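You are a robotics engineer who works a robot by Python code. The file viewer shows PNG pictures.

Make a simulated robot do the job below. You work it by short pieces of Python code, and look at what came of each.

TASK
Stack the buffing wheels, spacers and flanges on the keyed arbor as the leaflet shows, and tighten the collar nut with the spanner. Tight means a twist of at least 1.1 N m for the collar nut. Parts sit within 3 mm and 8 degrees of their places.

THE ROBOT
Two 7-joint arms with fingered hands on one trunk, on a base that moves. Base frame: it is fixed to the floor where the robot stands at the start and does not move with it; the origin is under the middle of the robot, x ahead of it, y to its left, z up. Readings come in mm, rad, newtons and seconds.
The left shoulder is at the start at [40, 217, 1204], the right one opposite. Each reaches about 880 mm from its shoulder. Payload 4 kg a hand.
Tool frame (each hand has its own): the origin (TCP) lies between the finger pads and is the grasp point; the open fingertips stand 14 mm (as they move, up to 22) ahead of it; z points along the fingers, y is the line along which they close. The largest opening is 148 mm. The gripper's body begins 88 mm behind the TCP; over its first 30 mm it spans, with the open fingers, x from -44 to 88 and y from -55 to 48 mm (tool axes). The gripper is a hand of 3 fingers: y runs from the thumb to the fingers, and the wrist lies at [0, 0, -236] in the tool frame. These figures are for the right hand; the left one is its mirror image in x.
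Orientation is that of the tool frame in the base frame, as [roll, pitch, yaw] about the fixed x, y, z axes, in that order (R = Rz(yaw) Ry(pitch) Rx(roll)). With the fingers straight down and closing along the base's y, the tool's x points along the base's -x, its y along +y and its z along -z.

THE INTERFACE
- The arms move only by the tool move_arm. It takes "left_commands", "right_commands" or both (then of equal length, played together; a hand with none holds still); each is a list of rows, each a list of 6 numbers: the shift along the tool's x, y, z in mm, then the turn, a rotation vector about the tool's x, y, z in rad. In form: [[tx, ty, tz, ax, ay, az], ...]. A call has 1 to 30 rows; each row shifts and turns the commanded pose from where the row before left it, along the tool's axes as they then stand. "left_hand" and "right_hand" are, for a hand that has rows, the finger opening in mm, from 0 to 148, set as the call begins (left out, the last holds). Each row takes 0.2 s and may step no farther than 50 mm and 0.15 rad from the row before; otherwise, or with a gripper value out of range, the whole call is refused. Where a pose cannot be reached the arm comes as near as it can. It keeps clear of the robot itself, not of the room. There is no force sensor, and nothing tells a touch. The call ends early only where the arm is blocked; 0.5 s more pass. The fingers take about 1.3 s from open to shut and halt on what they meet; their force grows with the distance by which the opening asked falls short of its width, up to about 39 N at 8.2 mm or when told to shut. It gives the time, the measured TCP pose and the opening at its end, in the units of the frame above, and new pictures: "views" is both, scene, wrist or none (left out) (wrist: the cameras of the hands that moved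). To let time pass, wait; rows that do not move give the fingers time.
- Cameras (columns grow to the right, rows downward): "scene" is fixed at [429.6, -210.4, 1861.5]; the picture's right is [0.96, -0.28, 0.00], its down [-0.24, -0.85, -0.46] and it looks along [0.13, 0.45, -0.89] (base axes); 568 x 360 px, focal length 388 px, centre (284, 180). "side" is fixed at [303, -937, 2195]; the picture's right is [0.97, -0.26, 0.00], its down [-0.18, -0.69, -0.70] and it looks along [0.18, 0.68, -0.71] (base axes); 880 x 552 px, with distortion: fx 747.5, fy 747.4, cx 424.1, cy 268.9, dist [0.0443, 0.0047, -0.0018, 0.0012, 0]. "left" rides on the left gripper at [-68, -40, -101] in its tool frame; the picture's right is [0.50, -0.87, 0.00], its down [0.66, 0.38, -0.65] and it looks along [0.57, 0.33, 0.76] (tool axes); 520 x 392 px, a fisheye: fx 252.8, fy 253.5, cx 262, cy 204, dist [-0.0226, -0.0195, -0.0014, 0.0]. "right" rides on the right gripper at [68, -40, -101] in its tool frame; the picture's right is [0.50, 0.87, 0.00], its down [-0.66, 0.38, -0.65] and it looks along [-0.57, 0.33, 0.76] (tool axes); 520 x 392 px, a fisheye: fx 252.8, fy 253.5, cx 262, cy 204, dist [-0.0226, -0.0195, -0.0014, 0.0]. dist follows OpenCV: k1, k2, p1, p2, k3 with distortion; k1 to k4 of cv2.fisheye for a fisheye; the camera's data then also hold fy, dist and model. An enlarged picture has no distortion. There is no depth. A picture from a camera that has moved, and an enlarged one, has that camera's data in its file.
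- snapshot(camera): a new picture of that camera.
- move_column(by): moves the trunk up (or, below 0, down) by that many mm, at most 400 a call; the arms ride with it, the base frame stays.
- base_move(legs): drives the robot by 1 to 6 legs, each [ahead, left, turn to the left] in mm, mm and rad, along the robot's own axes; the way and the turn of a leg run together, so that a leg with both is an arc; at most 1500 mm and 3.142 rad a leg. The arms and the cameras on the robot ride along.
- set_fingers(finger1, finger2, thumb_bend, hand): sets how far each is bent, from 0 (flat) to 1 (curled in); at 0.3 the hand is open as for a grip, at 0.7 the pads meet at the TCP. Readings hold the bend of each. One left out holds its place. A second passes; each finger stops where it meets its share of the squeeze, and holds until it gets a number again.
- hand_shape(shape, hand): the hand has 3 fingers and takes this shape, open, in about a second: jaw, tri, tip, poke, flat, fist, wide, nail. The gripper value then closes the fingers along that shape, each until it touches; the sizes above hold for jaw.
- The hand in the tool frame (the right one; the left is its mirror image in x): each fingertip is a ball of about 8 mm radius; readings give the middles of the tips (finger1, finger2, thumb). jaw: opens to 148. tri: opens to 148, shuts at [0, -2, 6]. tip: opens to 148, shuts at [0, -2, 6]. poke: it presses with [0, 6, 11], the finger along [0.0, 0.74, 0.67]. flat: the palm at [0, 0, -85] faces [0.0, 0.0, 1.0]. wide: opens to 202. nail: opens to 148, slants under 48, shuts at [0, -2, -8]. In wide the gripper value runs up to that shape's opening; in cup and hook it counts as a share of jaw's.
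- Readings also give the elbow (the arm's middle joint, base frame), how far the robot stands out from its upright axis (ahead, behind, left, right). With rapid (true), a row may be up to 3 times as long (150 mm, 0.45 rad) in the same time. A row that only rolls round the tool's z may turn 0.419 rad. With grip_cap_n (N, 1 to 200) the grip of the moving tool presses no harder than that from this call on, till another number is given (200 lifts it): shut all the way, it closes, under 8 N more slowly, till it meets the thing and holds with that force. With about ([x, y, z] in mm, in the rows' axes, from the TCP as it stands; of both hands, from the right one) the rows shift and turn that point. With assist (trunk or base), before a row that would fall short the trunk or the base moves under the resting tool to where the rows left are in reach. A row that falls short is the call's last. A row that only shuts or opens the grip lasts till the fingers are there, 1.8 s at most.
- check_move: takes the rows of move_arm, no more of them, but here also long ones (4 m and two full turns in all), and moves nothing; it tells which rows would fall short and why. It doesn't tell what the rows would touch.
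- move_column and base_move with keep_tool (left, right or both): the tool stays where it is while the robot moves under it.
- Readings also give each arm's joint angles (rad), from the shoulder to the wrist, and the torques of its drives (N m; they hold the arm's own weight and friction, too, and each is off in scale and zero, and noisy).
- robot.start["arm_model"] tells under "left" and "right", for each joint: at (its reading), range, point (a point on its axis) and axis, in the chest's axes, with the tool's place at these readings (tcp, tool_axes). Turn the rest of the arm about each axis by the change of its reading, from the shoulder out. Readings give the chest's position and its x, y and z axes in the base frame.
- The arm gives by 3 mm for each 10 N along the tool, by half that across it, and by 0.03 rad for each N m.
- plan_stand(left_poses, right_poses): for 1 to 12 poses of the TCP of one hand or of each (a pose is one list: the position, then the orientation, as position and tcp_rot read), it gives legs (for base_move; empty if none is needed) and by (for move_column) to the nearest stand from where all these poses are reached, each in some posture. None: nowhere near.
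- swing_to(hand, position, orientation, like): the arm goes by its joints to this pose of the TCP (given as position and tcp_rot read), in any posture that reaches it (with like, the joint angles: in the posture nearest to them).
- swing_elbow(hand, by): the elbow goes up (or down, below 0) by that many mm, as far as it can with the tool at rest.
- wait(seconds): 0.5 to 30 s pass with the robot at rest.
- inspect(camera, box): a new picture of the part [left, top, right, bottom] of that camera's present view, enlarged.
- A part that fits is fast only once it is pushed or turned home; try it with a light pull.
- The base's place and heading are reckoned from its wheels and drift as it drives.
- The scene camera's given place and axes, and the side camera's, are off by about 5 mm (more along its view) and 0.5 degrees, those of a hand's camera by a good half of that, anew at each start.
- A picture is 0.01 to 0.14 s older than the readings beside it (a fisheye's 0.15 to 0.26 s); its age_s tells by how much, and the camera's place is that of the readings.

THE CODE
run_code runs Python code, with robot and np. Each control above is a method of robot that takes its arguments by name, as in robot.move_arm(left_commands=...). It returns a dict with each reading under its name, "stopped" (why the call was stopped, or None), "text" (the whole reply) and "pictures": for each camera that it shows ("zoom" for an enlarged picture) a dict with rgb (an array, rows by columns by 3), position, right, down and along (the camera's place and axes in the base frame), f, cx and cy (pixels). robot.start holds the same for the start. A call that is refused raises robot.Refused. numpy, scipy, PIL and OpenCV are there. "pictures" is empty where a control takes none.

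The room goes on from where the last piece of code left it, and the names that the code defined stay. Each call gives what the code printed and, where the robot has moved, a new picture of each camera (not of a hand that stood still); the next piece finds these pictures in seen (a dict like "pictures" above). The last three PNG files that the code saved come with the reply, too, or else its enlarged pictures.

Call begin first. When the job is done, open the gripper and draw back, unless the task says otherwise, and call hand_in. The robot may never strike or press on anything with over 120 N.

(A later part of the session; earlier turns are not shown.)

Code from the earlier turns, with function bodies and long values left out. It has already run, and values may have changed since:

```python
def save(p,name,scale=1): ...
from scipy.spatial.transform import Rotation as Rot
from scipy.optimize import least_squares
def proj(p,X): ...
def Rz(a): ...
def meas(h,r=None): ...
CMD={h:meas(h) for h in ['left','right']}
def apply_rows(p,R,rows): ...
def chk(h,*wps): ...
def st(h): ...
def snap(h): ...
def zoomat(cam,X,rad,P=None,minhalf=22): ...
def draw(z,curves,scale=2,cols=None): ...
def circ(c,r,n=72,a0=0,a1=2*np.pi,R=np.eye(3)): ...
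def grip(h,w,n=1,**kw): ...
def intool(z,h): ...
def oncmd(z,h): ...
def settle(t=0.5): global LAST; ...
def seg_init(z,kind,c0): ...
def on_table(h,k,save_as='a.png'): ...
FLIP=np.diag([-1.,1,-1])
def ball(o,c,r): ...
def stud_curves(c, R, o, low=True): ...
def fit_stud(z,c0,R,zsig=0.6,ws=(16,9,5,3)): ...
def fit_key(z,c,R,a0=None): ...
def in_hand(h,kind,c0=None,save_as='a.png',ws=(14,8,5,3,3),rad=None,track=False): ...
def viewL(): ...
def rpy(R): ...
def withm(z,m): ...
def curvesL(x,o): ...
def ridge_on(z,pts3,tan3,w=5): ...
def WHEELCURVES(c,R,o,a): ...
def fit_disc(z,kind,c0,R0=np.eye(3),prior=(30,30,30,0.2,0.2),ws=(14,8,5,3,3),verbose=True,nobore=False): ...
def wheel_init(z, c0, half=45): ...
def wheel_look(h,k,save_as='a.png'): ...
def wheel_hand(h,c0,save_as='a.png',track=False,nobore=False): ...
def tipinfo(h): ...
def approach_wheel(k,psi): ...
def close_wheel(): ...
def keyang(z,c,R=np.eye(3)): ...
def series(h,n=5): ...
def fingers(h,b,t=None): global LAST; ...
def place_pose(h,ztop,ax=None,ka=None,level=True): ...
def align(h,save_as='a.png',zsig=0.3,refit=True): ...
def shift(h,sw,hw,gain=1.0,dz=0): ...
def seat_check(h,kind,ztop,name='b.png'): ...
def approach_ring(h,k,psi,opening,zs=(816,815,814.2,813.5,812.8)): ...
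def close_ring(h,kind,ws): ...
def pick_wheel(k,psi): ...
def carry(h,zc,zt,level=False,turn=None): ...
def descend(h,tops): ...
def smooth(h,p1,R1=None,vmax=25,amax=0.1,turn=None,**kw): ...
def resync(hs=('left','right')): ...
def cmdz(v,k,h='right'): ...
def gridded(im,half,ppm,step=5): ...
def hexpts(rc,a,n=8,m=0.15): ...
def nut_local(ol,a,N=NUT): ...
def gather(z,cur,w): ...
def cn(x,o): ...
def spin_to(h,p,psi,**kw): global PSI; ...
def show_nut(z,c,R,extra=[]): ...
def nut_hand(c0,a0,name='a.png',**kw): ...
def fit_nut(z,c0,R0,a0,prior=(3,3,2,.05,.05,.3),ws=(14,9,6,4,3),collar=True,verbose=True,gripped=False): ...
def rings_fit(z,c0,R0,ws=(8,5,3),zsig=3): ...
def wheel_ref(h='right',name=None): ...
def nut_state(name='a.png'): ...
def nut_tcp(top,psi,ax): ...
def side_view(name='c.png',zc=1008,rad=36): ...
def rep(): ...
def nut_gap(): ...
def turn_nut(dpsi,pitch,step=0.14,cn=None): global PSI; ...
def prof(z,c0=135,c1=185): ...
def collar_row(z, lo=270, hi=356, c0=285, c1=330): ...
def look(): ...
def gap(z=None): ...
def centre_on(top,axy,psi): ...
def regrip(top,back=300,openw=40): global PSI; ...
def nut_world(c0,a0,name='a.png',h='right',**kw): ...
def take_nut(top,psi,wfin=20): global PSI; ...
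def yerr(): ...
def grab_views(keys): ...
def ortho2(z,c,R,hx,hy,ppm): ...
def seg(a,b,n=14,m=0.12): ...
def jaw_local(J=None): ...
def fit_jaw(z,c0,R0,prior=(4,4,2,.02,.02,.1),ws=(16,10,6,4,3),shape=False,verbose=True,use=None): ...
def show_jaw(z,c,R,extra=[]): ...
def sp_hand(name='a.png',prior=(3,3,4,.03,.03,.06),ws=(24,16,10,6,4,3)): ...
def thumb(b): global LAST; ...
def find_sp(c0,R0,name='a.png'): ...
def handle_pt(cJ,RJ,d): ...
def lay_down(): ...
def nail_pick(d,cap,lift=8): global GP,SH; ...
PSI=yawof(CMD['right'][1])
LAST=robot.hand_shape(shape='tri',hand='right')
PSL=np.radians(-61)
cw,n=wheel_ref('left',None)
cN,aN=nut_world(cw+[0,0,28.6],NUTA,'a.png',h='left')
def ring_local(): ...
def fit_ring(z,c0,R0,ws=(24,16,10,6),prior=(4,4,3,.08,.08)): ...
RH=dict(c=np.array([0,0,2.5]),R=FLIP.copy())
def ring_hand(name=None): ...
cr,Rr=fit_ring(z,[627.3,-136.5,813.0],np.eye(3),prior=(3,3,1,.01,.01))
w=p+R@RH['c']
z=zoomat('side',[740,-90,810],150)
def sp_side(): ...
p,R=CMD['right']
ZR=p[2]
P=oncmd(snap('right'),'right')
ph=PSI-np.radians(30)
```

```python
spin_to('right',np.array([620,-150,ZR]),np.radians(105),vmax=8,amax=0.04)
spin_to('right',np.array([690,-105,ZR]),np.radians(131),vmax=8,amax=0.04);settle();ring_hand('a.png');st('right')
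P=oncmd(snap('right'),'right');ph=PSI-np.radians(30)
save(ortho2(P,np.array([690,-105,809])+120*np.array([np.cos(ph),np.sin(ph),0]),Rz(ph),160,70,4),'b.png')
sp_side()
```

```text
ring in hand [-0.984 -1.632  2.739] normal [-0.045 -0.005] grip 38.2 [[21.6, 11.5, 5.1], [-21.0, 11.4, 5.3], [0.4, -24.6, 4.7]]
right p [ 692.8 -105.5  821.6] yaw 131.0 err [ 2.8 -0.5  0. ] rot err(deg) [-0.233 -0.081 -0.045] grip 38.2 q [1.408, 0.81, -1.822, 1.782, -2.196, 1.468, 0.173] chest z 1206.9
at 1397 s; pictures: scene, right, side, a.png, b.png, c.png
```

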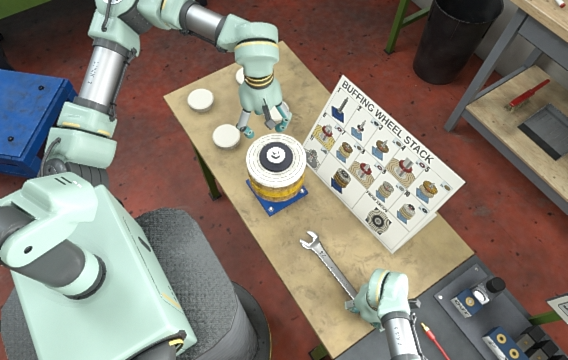

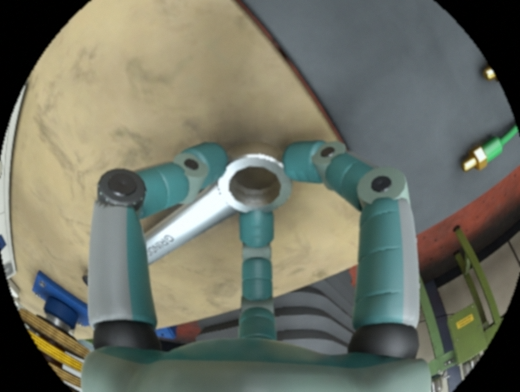

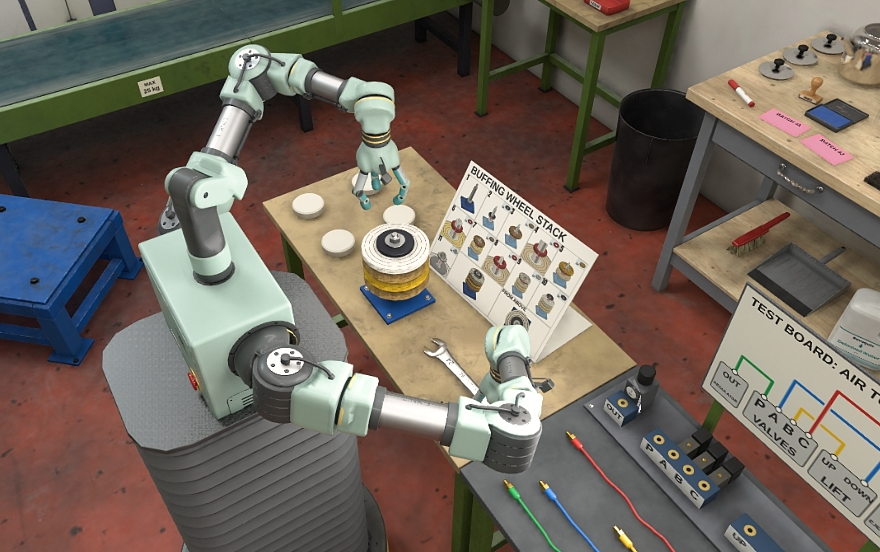

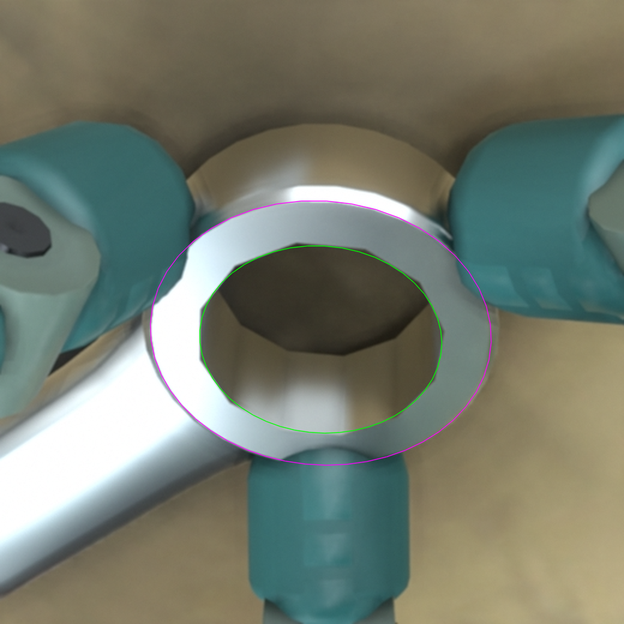

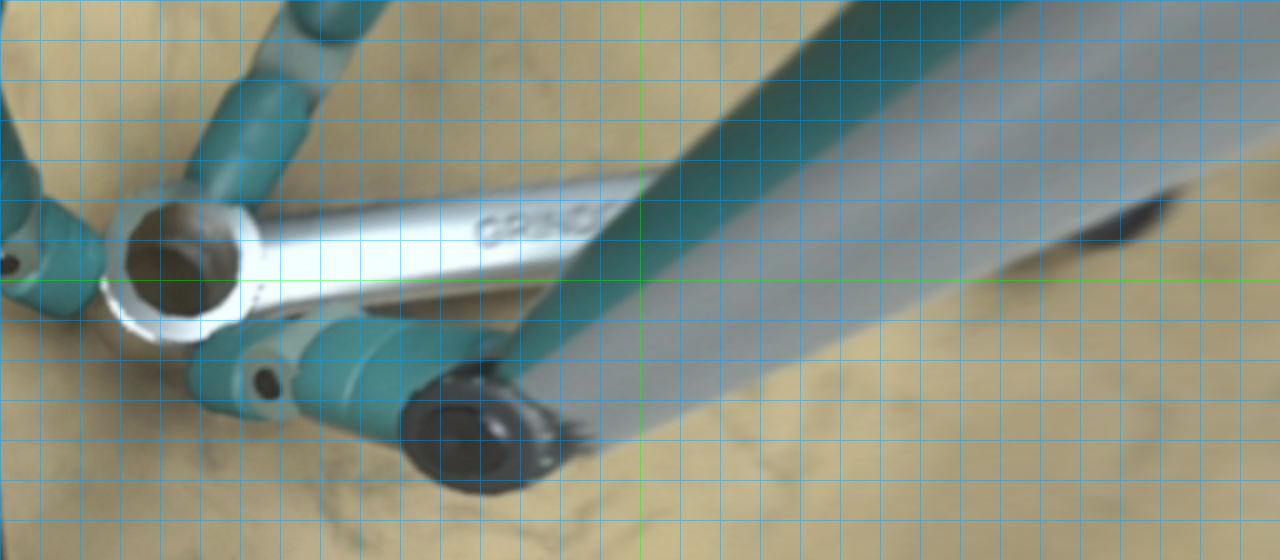

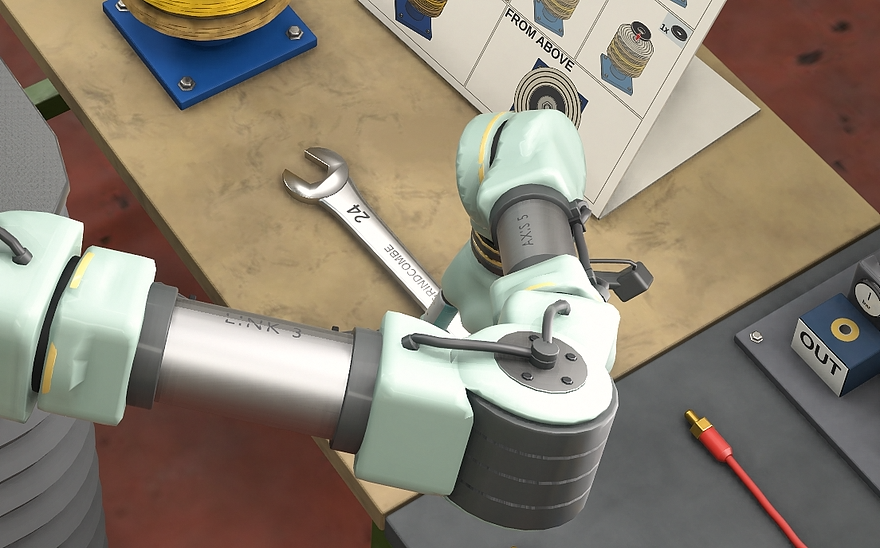

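```python
LAST=robot.hand_shape(shape='nail',hand='left');grip('left',48,6)
ph=np.radians(106);uh=np.array([np.cos(ph),np.sin(ph),0]);vh=np.array([-uh[1],uh[0],0])
ringc=np.array([690,-105,0.]);cj=ringc+240.3*uh+3.75*vh
GL=ringc+(240.3-82)*uh-7.5*vh
print(GL,chk('left',(GL+[0,0,1100],ph-np.pi),(GL+[0,0,860],ph-np.pi),(GL+[0,0,800],ph-np.pi)))
smooth('left',GL+25*uh+[0,0,1100],ph-np.pi,vmax=30)
smooth('left',GL+10*uh+[0,0,880],ph-np.pi,vmax=25);PSL=ph-np.pi;settle();st('left');st('right');print(LAST['left_fingertips'])
z=oncmd(zoomat('left',cj+[0,0,807],45,oncmd(snap('left'),'left')),'left')
save(show_jaw(z,cj+[0,0,807],Rz(ph+np.radians(15.4))),'a.png',0.6)
```

```text
[653.576  49.235   0.   ] every row is in reach
left fingertips at the last pose, as now bent (base frame): [[677.0, 27.0, 809.0], [662.0, 79.0, 809.0], [624.0, 40.0, 808.0]]
left p [651.1  60.2 881.1] yaw -73.8 err [0.28  1.352 1.1  ] rot err(deg) [ 0.19  -0.04   0.226] grip 47.7 q [1.6, -0.056, -1.923, 1.367, -1.892, 1.461, -2.168] chest z 1209.0
right p [ 690.6 -106.5  822.9] yaw 130.8 err [ 0.6 -1.5  1.3] rot err(deg) [-0.233 -0.081 -0.16 ] grip 38.3 q [1.41, 0.808, -1.822, 1.785, -2.197, 1.47, 0.175] chest z 1209.0
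[[-27.2, 16.2, -8.7], [27.0, 16.8, -7.8], [-0.2, -32.4, -7.9]]
at 1409 s; pictures: scene, left, side, a.png
```

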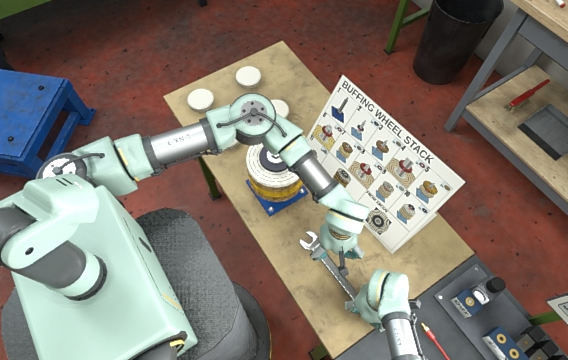

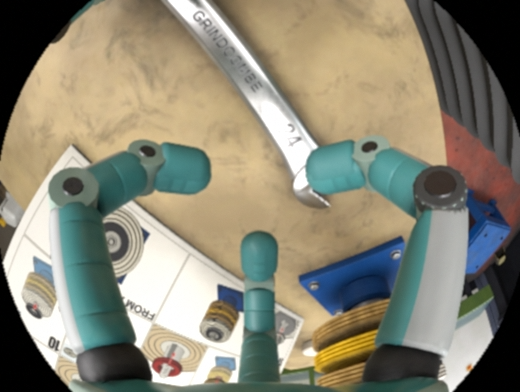

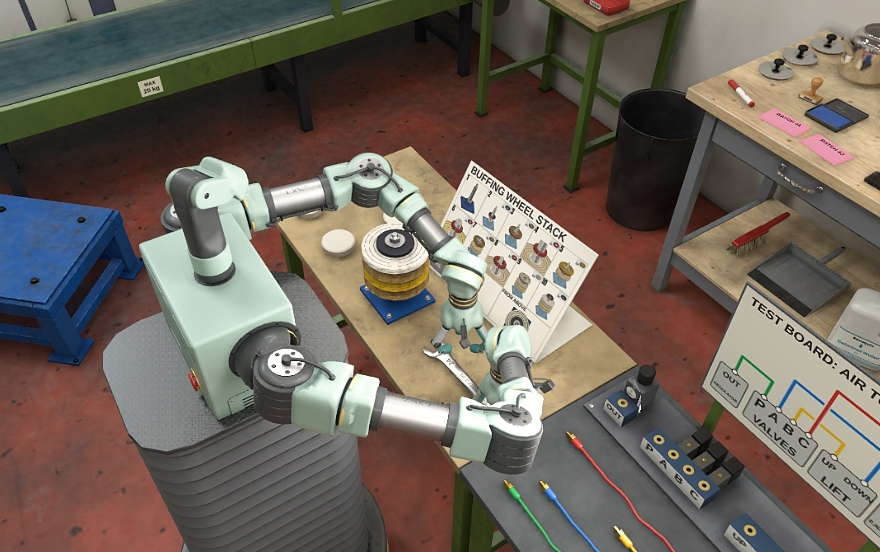

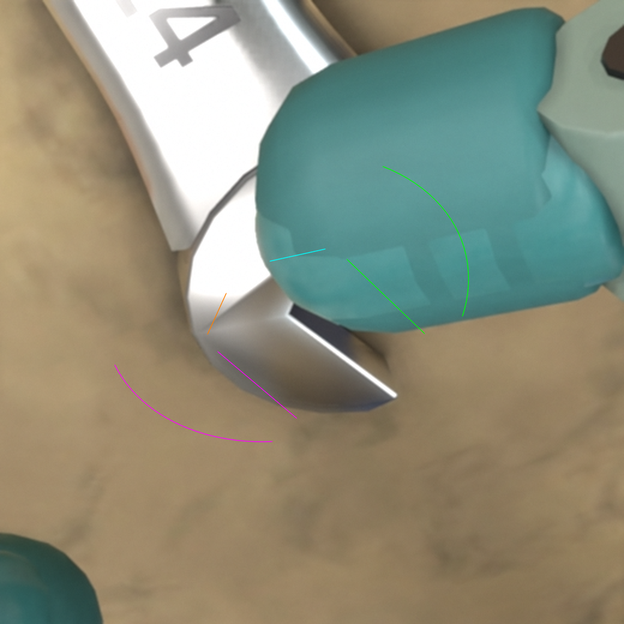

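```python
print(LAST['left_elbow'],LAST['right_elbow'])
smooth('left',GL+10*vh+[0,0,832],PSL,vmax=10);settle();st('left');print(LAST['left_elbow'])
P=oncmd(snap('left'),'left')
save(ortho2(P,ringc+170*uh+[0,0,809],Rz(ph),110,50,6),'b.png')
z=oncmd(zoomat('left',cj+10*vh+[0,0,807],45,P),'left')
Rj0=Rz(ph)@Rot.from_rotvec([0,np.radians(1.6),0]).as_matrix()@Rz(np.radians(15.4+2))
cJ,RJ=fit_jaw(z,cj+10*vh+[0,0,807.5],Rj0,prior=(5,5,1,.02,.02,.1),ws=(40,24,12,6,4,3))
save(show_jaw(z,cJ,RJ),'a.png',0.6)
```

```text
[500.8, 280.6, 1211.3] [593.0, -350.7, 1155.5]
left p [644.5  47.6 832.9] yaw -73.8 err [0.537 1.121 0.9  ] rot err(deg) [ 0.19  -0.04   0.226] grip 47.7 q [1.499, -0.087, -1.943, 1.325, -1.963, 1.421, -2.129] chest z 1209.0
[500.9, 270.5, 1171.1]
 jaw [607.486 120.512 808.048] drot [-0.505  0.395  2.146] dir 125.56 inl 108/108
at 1412 s; pictures: scene, left, side, b.png, a.png
```

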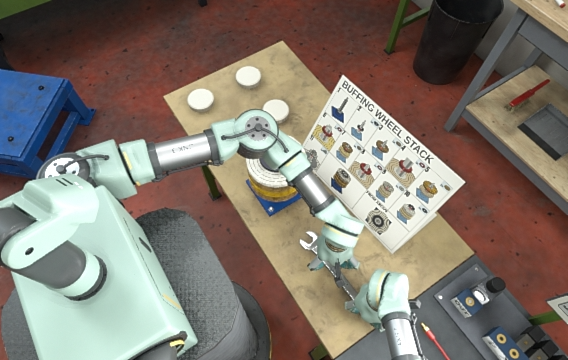

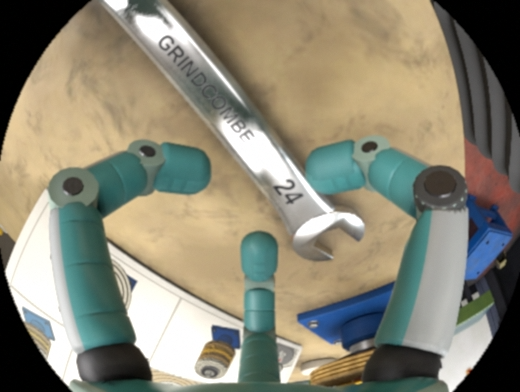

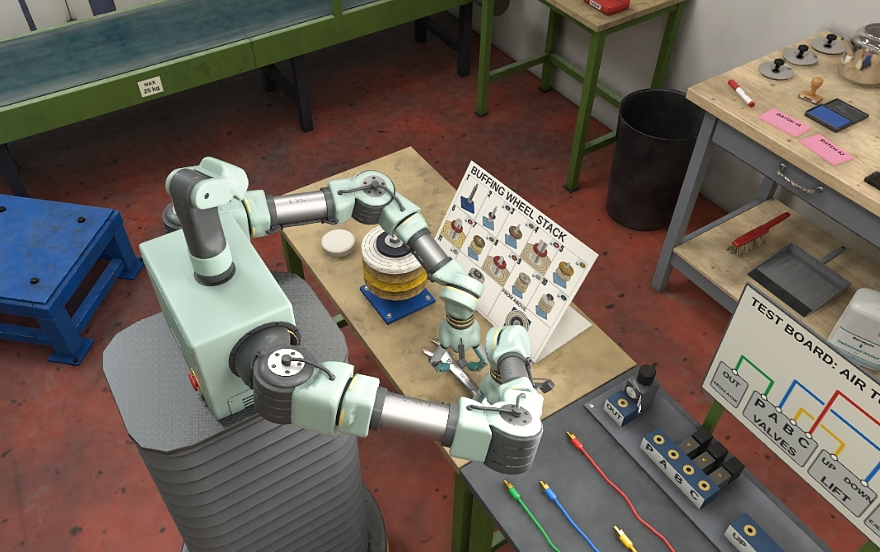

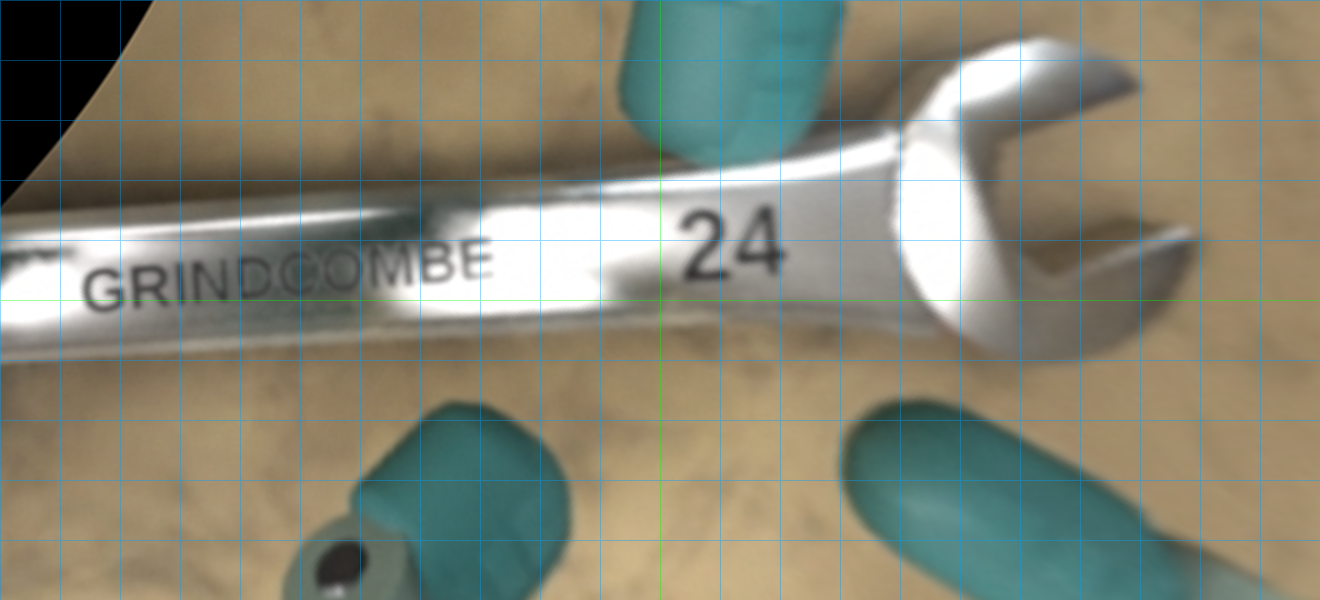

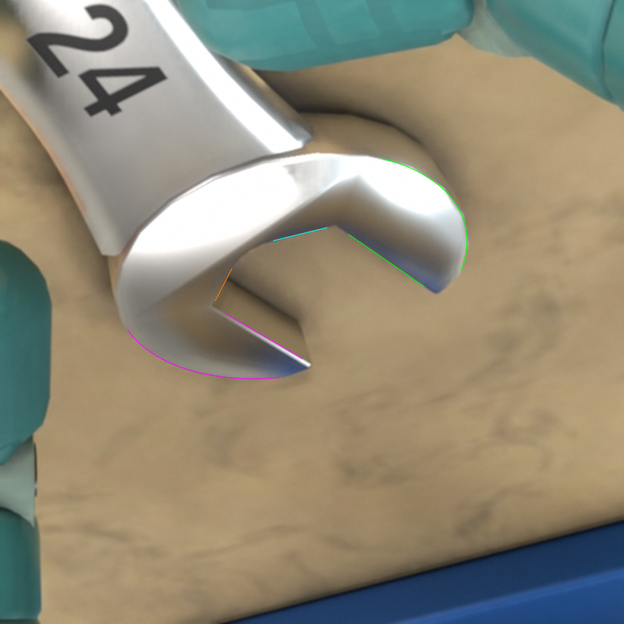

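```python
LAST=robot.swing_elbow(hand='left',by=50);print(LAST['stopped'],LAST['left_elbow']);st('left')
H1,ha,uh,vh=handle_pt(cJ,RJ,82);H1=H1+0.6*vh
GL=H1-7.5*vh;PSL=ha-np.pi
smooth('left',GL+[0,0,818],PSL,vmax=5);settle();st('left')
P=oncmd(snap('left'),'left');z=oncmd(zoomat('left',H1+[0,0,808],45,P),'left')
save(ortho2(z,H1+[0,0,809],Rz(ha),50,40,8),'b.png')
print(LAST['left_elbow'])
```

```text
None [506.3, 244.6, 1221.0]
left p [644.4  47.6 832.5] yaw -73.8 err [0.437 1.121 0.5  ] rot err(deg) [ 0.19  -0.04   0.226] grip 47.7 q [1.623, -0.168, -2.189, 1.312, -1.649, 1.155, -2.07] chest z 1217.4
left p [646.8  46.5 818.6] yaw -70.0 err [ 1.061 -0.704  0.6  ] rot err(deg) [ 0.204  0.11  -0.205] grip 47.7 q [1.592, -0.176, -2.199, 1.276, -1.658, 1.148, -2.016] chest z 1217.3
[505.2, 240.6, 1205.5]
at 1415 s; pictures: scene, left, side, b.png
```

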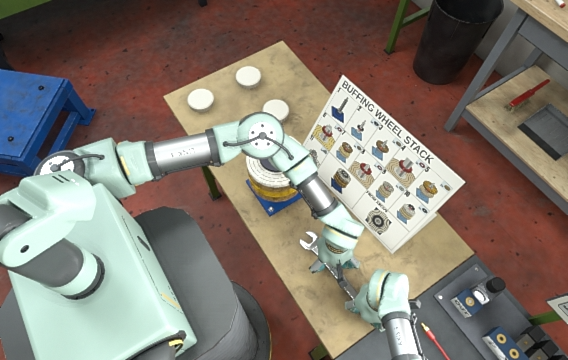

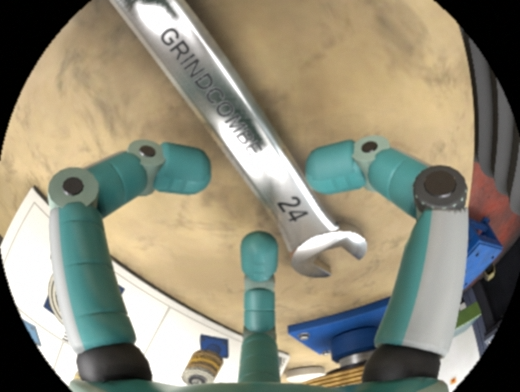

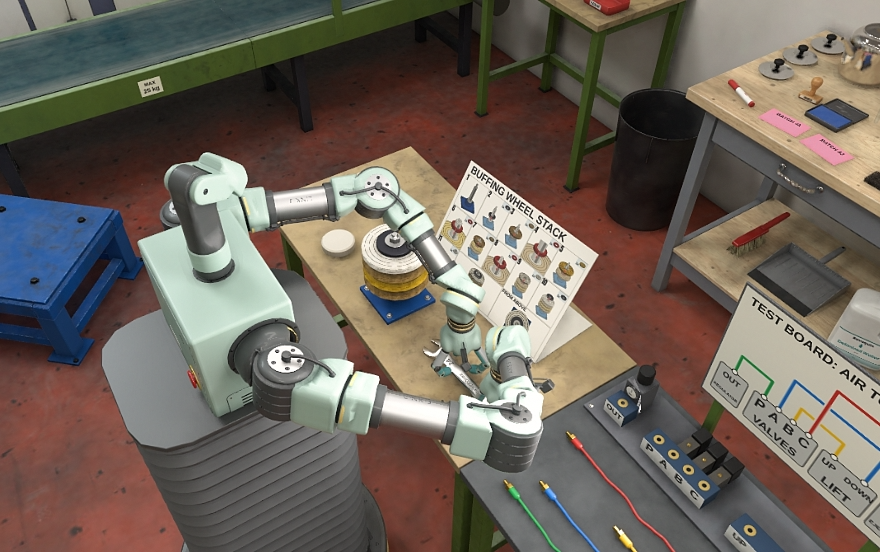

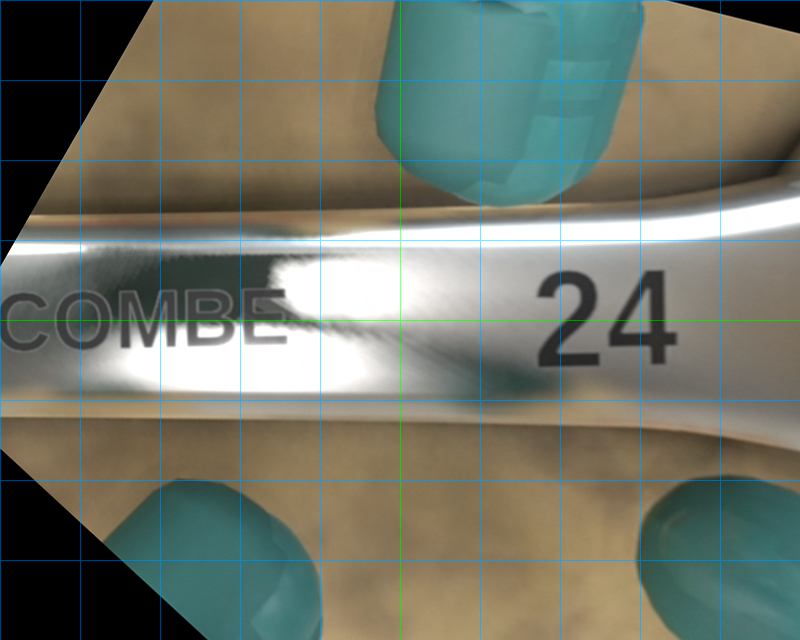

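```python
GL=H1-7.9*vh
for zz in (810,804,801,799.3):
    smooth('left',GL+[0,0,zz],PSL,vmax=2.5);settle();e=meas('left')[0]-CMD['left'][0];print(zz,e,LAST['left_fingertips'],LAST['left_joint torques'])
    if e[2]>2.2: break
p,R=CMD['left'];SL=dict(c=R.T@(cJ-p-[0,0,e[2]]),R=R.T@RJ)
def sp_left(name='a.png',prior=(3,3,5,.06,.06,.06),ws=(36,24,16,10,6,4,3)):
    z=intool(zoomat('left',SL['c'],42,intool(snap('left'),'left')),'left')
    c,R=fit_jaw(z,SL['c'],SL['R'],prior=prior,ws=ws,verbose=False);SL.update(c=c,R=R)
    p,Rt=CMD['left'];Rw=Rt@R;cw=p+Rt@c
    print(' L in-hand jaw',c,'| world',cw,'roll,pitch,dir',np.degrees(Rot.from_matrix(Rw).as_euler('xyz')),'grip',LAST['left_grip_width'],LAST['left_fingertips'])
    if name: save(show_jaw(z,c,R),name,0.6)
    return z
sp_left(None)
grip('left',0,1,grip_cap_n=10);settle();sp_left();ring_hand();st('left');st('right')
zb=intool(zoomat('left',[0,-8,-6],45,intool(snap('left'),'left')),'left');save(zb['rgb'],'b.png',1.4)
```

```text
810 [ 0.886  0.459 -0.4  ] [[-27.2, 16.2, -8.7], [27.0, 16.8, -7.8], [-0.2, -32.4, -7.9]] [16.62, -0.75, 4.83, -0.4, 0.04, -0.19, -0.32]
804 [ 1.486 -2.341  0.1  ] [[-27.2, 16.2, -8.7], [27.0, 16.8, -7.8], [-0.2, -32.4, -7.9]] [16.39, -1.56, 5.03, -0.64, 0.12, -0.14, -0.32]
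801 [1.286 0.559 0.3  ] [[-27.2, 16.2, -8.7], [27.0, 16.8, -7.8], [-0.2, -32.4, -7.9]] [17.0, -1.24, 5.0, -0.58, 0.04, -0.2, -0.29]
799.3 [1.086 0.359 0.3  ] [[-27.2, 16.2, -8.7], [27.5, 16.0, -8.5], [-0.2, -32.4, -7.9]] [15.85, -1.39, 4.21, -0.23, 0.02, -0.15, -0.32]
 L in-hand jaw [ 82.271 -12.919  -8.424] | world [605.638 120.122 807.724] roll,pitch,dir [ -0.087   2.228 125.678] grip 48.7 [[-27.2, 16.2, -8.7], [27.5, 16.0, -8.5], [-0.2, -32.4, -7.9]]
 L in-hand jaw [ 81.692 -12.941  -8.134] | world [605.817 119.572 807.434] roll,pitch,dir [ -0.038   2.266 125.716] grip 32.6 [[-21.8, 13.3, -8.4], [16.5, 11.4, -7.1], [-0.3, -28.0, -7.3]]
 ring in hand [-1.03  -2.057  2.829] normal [-0.045 -0.001] grip 38.2 [[19.7, 11.1, 3.6], [-20.9, 9.9, 5.0], [0.4, -24.9, 5.1]]
left p [647.2  48.1 799.3] yaw -69.9 err [1.086 0.759 0.   ] rot err(deg) [ 0.204  0.111 -0.09 ] grip 32.6 q [1.524, -0.168, -2.164, 1.237, -1.738, 1.182, -2.03] chest z 1217.7
right p [ 690.5 -106.4  823. ] yaw 131.0 err [ 0.5 -1.4  1.4] rot err(deg) [-0.233 -0.081 -0.045] grip 38.2 q [1.391, 0.803, -1.824, 1.772, -2.204, 1.454, 0.178] chest z 1217.7
at 1423 s; pictures: scene, left, side, a.png, b.png
```

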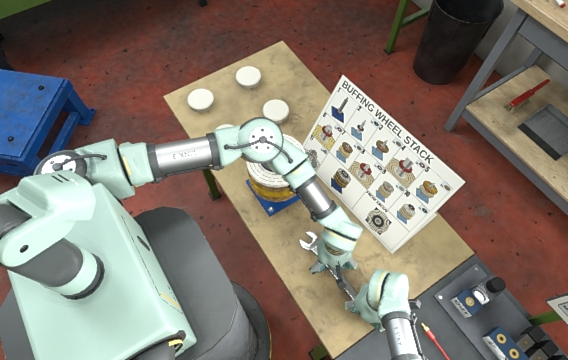

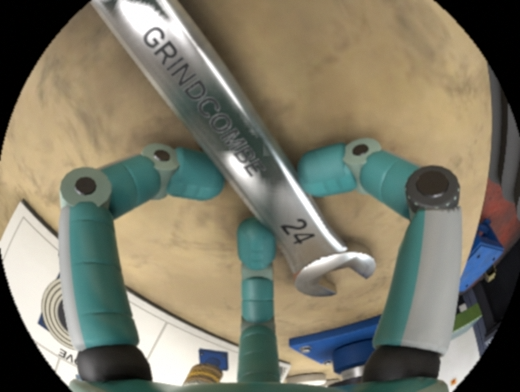

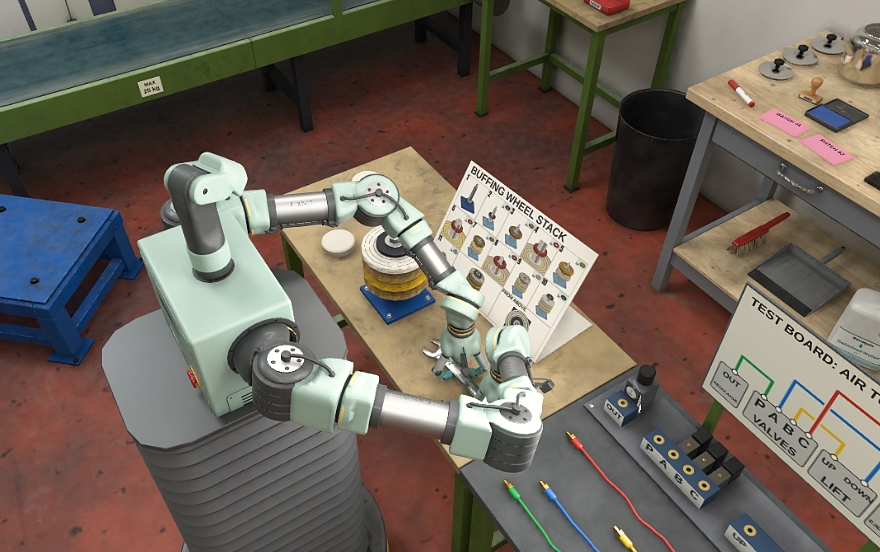

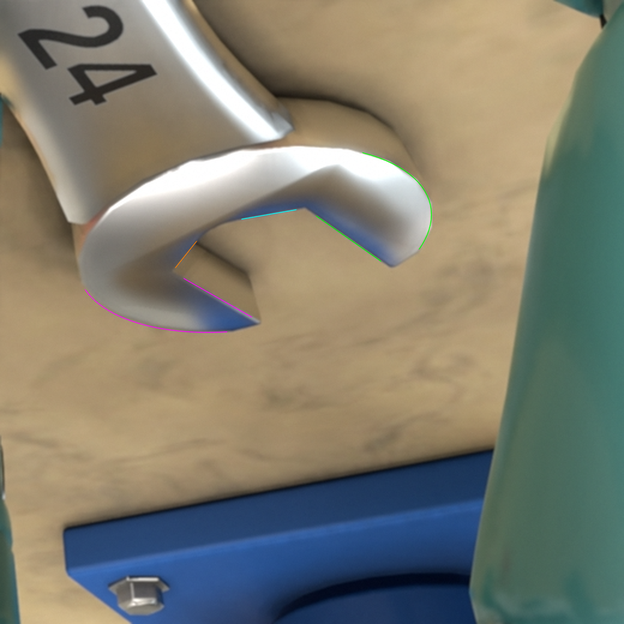

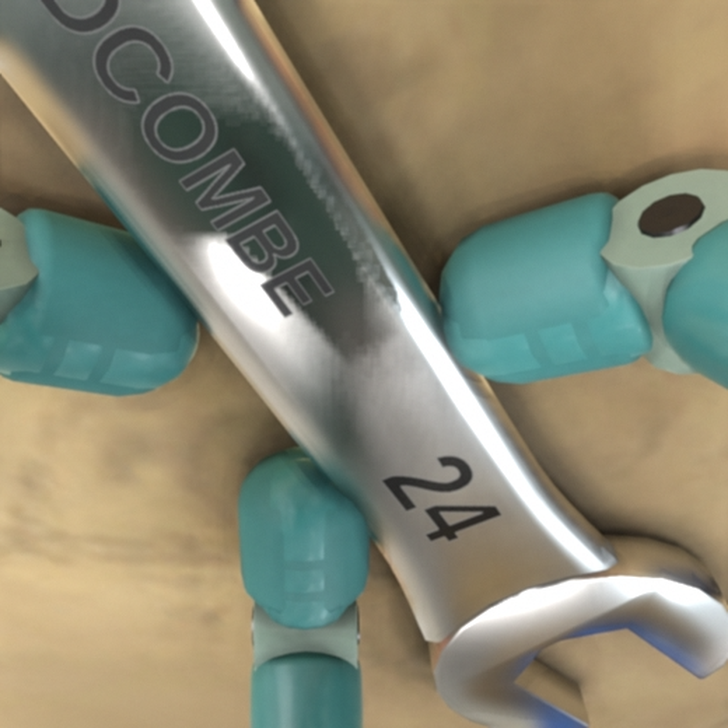

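```python
for dz in (4,4,4):
    p,R=CMD['left'];smooth('left',p+[0,0,dz],R,vmax=2);settle();sp_left();ring_hand()
st('left');st('right')
zb=intool(zoomat('left',[0,-8,-6],45,intool(snap('left'),'left')),'left');save(zb['rgb'],'b.png',1.4)
```

```text
L in-hand jaw [ 81.743 -20.191  -5.804] | world [598.994 117.121 809.104] roll,pitch,dir [  0.111   2.234 127.497] grip 31.2 [[-13.0, 8.1, -12.3], [2.0, 5.8, -10.1], [1.4, -31.1, -8.0]]
 ring in hand [-0.548 -2.059  2.559] normal [-0.044  0.004] grip 38.4 [[20.7, 10.8, 3.7], [-19.4, 10.9, 4.2], [0.4, -24.9, 5.1]]
 L in-hand jaw [ 81.684 -18.891  -7.051] | world [600.234 117.514 814.351] roll,pitch,dir [ -0.708   0.989 127.505] grip 31.2 [[-12.6, 7.4, -12.5], [2.0, 5.8, -10.1], [1.4, -31.1, -8.0]]
 ring in hand [-0.229 -1.736  2.162] normal [-0.034  0.026] grip 38.4 [[20.4, 11.1, 5.0], [-20.0, 10.8, 5.4], [0.0, -25.0, 4.0]]
 L in-hand jaw [ 82.077 -18.748  -8.195] | world [600.233 117.933 819.495] roll,pitch,dir [ -2.006  -0.328 127.611] grip 30.9 [[-12.6, 7.4, -12.5], [2.1, 6.2, -8.9], [1.4, -31.1, -8.0]]
 ring in hand [ 0.094 -1.808  1.759] normal [-0.024  0.05 ] grip 38.4 [[20.4, 11.1, 5.0], [-20.0, 10.8, 5.4], [0.0, -25.0, 4.0]]
left p [647.   48.  811.2] yaw -69.9 err [ 0.886  0.659 -0.1  ] rot err(deg) [ 0.247 -0.007 -0.09 ] grip 30.9 q [1.548, -0.161, -2.155, 1.264, -1.733, 1.19, -2.021] chest z 1217.7
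right p [ 691.4 -106.3  822.7] yaw 131.1 err [ 1.4 -1.3  1.1] rot err(deg) [-0.103  0.031  0.069] grip 38.4 q [1.391, 0.805, -1.822, 1.773, -2.203, 1.452, 0.176] chest z 1217.7
at 1428 s; pictures: scene, left, side, a.png, b.png
```

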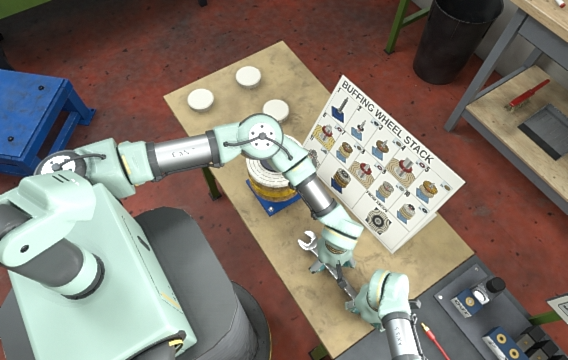

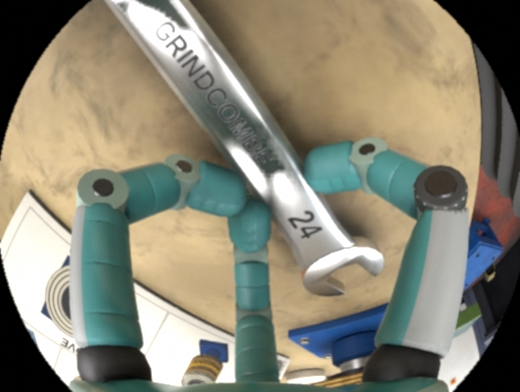

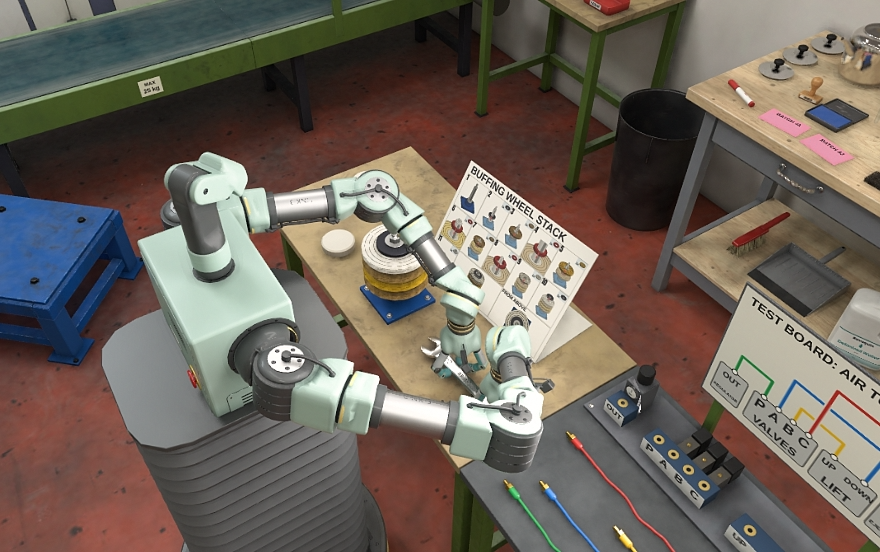

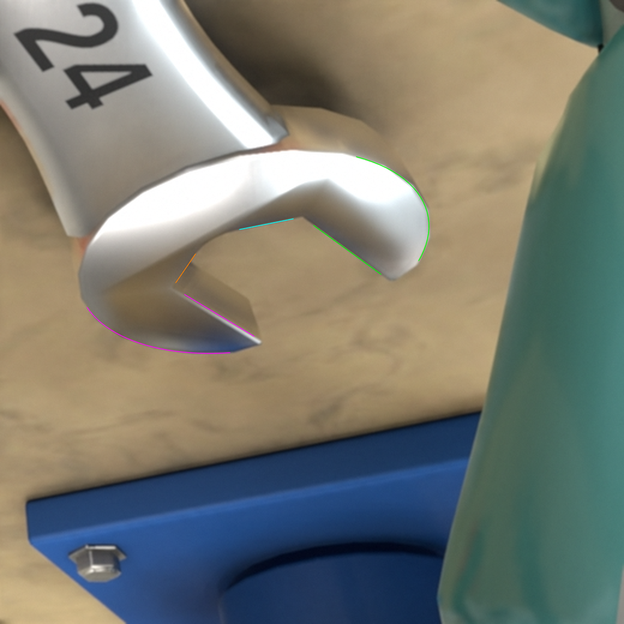

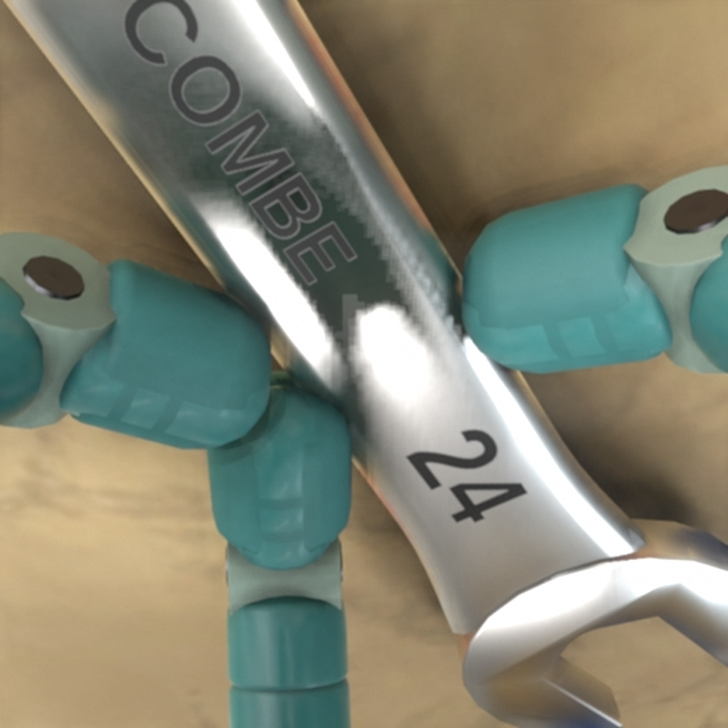

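```python
def both(t=(0,0,0),rv=(0,0,0),c=None,vmax=12,amax=0.04,n=None,ease=True,hands=('left','right')):
    global LAST,PSI,PSL
    t=np.array(t,float);rv=np.array(rv,float);c=np.zeros(3) if c is None else np.array(c,float)
    def at(h,s):
        p,R=CMD[h];Q=Rot.from_rotvec(rv*s).as_matrix();return c+Q@(p-c)+t*s,Q@R
    dist=max(np.linalg.norm(at(h,1)[0]-CMD[h][0]) for h in hands)
    k=1.5 if ease else 1
    n=n or int(max(2,np.ceil(k*dist/vmax),np.ceil(k*np.linalg.norm(rv)/amax)))
    rows={}
    for h in hands:
        pp,Rp=CMD[h];rr=[]
        for i in range(1,n+1):
            s=i/n;s=s*s*(3-2*s) if ease else s;p,R=at(h,s)
            rr.append([float(x) for x in np.r_[Rp.T@(p-pp),Rot.from_matrix(Rp.T@R).as_rotvec()]]);pp,Rp=p,R
        rows[h]=rr
    for i in range(0,n,30):
        r=robot.move_arm(**{h+'_commands':rows[h][i:i+30] for h in hands});LAST=r
        for h in hands: CMD[h]=apply_rows(*CMD[h],rows[h][i:i+30])
        if r['stopped']:
            print('STOPPED',r['stopped'],r['text'])
            for h in hands: CMD[h]=meas(h)
            raise RuntimeError('stopped')
    if 'right' in hands: PSI+=rv[2]
    if 'left' in hands: PSL+=rv[2]
def jaw_world():
    p,R=CMD['left'];return p+R@SL['c'],R@SL['R']
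def errs(): print('   errL',meas('left')[0]-CMD['left'][0],'errR',meas('right')[0]-CMD['right'][0],'chest z',LAST['chest position'][2])
W2=dict(ws=(24,16,10,6,4,3))
settle(3);sp_left(None,**W2);ring_hand()
both([0,0,25],vmax=6);settle();sp_left(None,**W2);ring_hand();errs()
settle(2);sp_left(**W2);ring_hand()
```

```text
L in-hand jaw [ 82.213 -18.674  -5.472] | world [600.256 118.085 816.772] roll,pitch,dir [ -5.629   1.29  127.304] grip 30.5 [[-12.6, 7.4, -12.5], [2.1, 6.2, -8.9], [0.6, -29.1, -7.5]]
 ring in hand [-0.181 -1.358  2.188] normal [-0.053  0.111] grip 37.6 [[20.4, 11.9, 4.9], [-20.0, 10.2, 5.9], [0.0, -25.0, 4.0]]
 L in-hand jaw [ 82.165 -19.035  -5.822] | world [599.934 117.916 842.122] roll,pitch,dir [ -6.393   1.27  127.446] grip 30.5 [[-13.8, 6.8, -11.8], [2.1, 6.2, -8.9], [0.6, -29.1, -7.5]]
 ring in hand [-0.388 -1.325  2.371] normal [-0.046  0.126] grip 38.5 [[19.9, 11.1, 5.8], [-20.0, 10.2, 5.9], [0.0, -25.0, 4.0]]
   errL [ 0.786 -0.241  1.1  ] errR [ 1.6 -1.8  1. ] chest z 1217.7
 L in-hand jaw [ 82.191 -19.027  -5.794] | world [599.932 117.943 842.094] roll,pitch,dir [ -6.414   1.273 127.445] grip 30.5 [[-13.8, 6.8, -11.8], [2.1, 6.2, -8.9], [0.6, -29.1, -7.5]]
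 ring in hand [-0.464 -1.323  2.529] normal [-0.045  0.126] grip 38.5 [[19.9, 11.1, 5.8], [-20.0, 10.2, 5.9], [0.0, -25.0, 4.0]]
at 1436 s; pictures: scene, right, left, side, a.png
```

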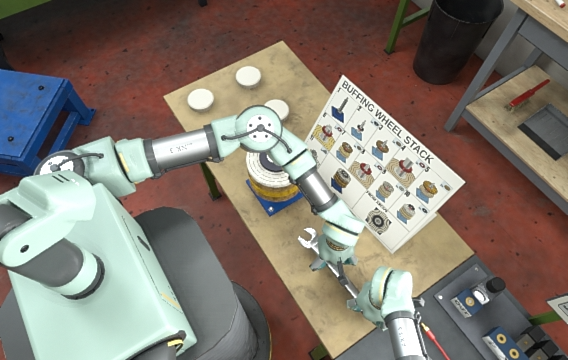

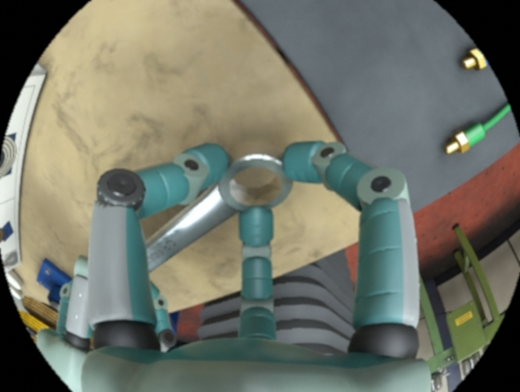

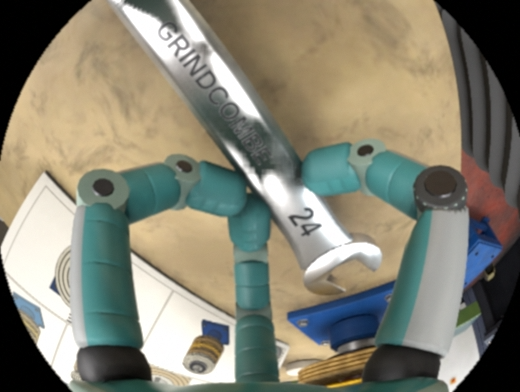

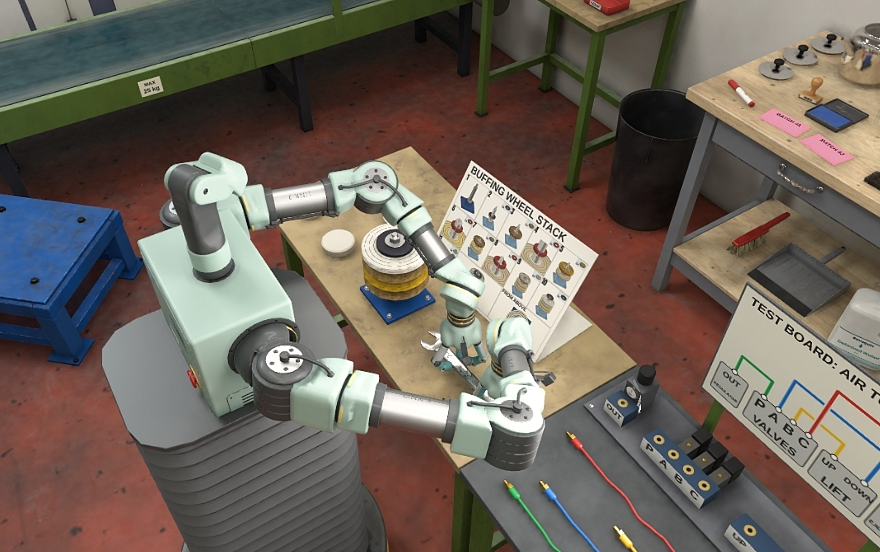

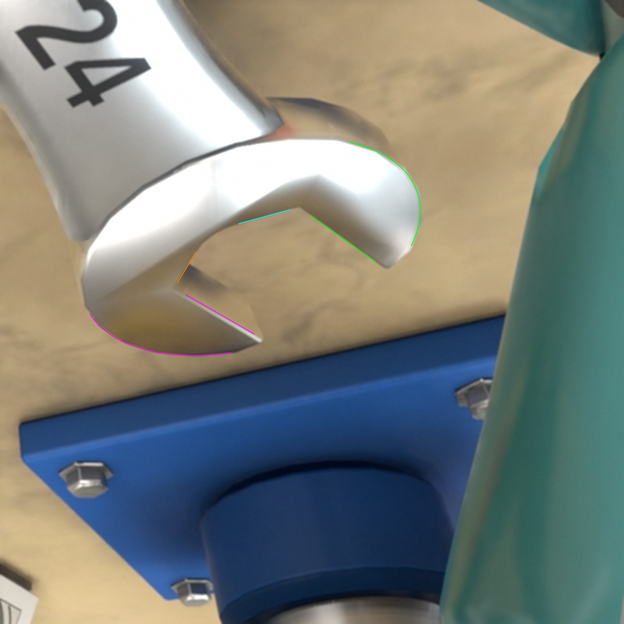

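```python
def level(**kw):
    c,R=jaw_world();n=R[:,2];ax=np.cross(n,[0,0,1.]);rv=ax/np.linalg.norm(ax)*np.arcsin(np.linalg.norm(ax))
    both(rv=rv,c=c,**kw)
level(amax=0.02);settle();sp_left(None,**W2);ring_hand();errs()
c,R=jaw_world()
both([0,0,930-c[2]],vmax=14);settle();sp_left(None,**W2);ring_hand();errs()
c,R=jaw_world()
both([0,0,1020-c[2]],vmax=14);settle();sp_left(**W2);ring_hand();errs()
st('left');st('right')
```

```text
L in-hand jaw [ 82.2   -19.105  -4.827] | world [599.758 117.876 841.142] roll,pitch,dir [  0.656   0.467 127.778] grip 30.5 [[-12.4, 8.1, -12.6], [2.1, 6.2, -8.9], [0.6, -29.1, -7.5]]
 ring in hand [-0.263 -1.468  2.654] normal [-0.055  0.109] grip 38.0 [[21.1, 10.8, 4.2], [-19.7, 9.6, 4.7], [0.3, -24.9, 6.1]]
   errL [-0.063  0.08  -0.18 ] errR [ 1.136 -1.179  1.692] chest z 1217.7
 L in-hand jaw [ 82.222 -19.142  -5.406] | world [599.775 117.913 930.58 ] roll,pitch,dir [  0.159   0.305 127.604] grip 30.5 [[-13.6, 7.3, -12.1], [2.1, 6.2, -8.9], [0.6, -29.1, -7.5]]
 ring in hand [-0.851 -1.733  2.6  ] normal [-0.047  0.118] grip 37.5 [[19.8, 10.9, 4.3], [-18.8, 9.6, 4.9], [0.3, -24.9, 6.1]]
   errL [0.837 1.68  1.562] errR [ 1.136 -0.579  2.134] chest z 1217.7
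 L in-hand jaw [ 82.867 -18.273  -5.077] | world [ 600.329  118.799 1019.567] roll,pitch,dir [  0.796   1.278 128.119] grip 29.3 [[-11.7, 7.5, -11.6], [-1.8, -0.4, -13.9], [-0.4, -24.1, -11.7]]
 ring in hand [ 0.287 -2.311  1.045] normal [-0.034  0.181] grip 35.7 [[21.2, 12.8, 6.0], [-21.8, 13.1, 5.8], [-0.2, -25.7, 6.2]]
   errL [-0.663 -1.12   0.942] errR [ 1.236 -0.879  0.813] chest z 1217.7
left p [ 644.8   45.9 1014.4] yaw -69.8 err [-0.663 -1.12   0.942] rot err(deg) [ 0.137 -0.186  0.045] grip 29.3 q [1.89, -0.084, -1.96, 1.309, -1.478, 1.538, -2.295] chest z 1217.7
right p [ 691.8 -105.6 1027.7] yaw 131.3 err [ 1.236 -0.879  0.813] rot err(deg) [ 0.15  -0.082  0.156] grip 35.7 q [1.829, 0.796, -1.798, 1.777, -1.946, 1.913, -0.094] chest z 1217.7
at 1447 s; pictures: scene, right, left, side, a.png
```

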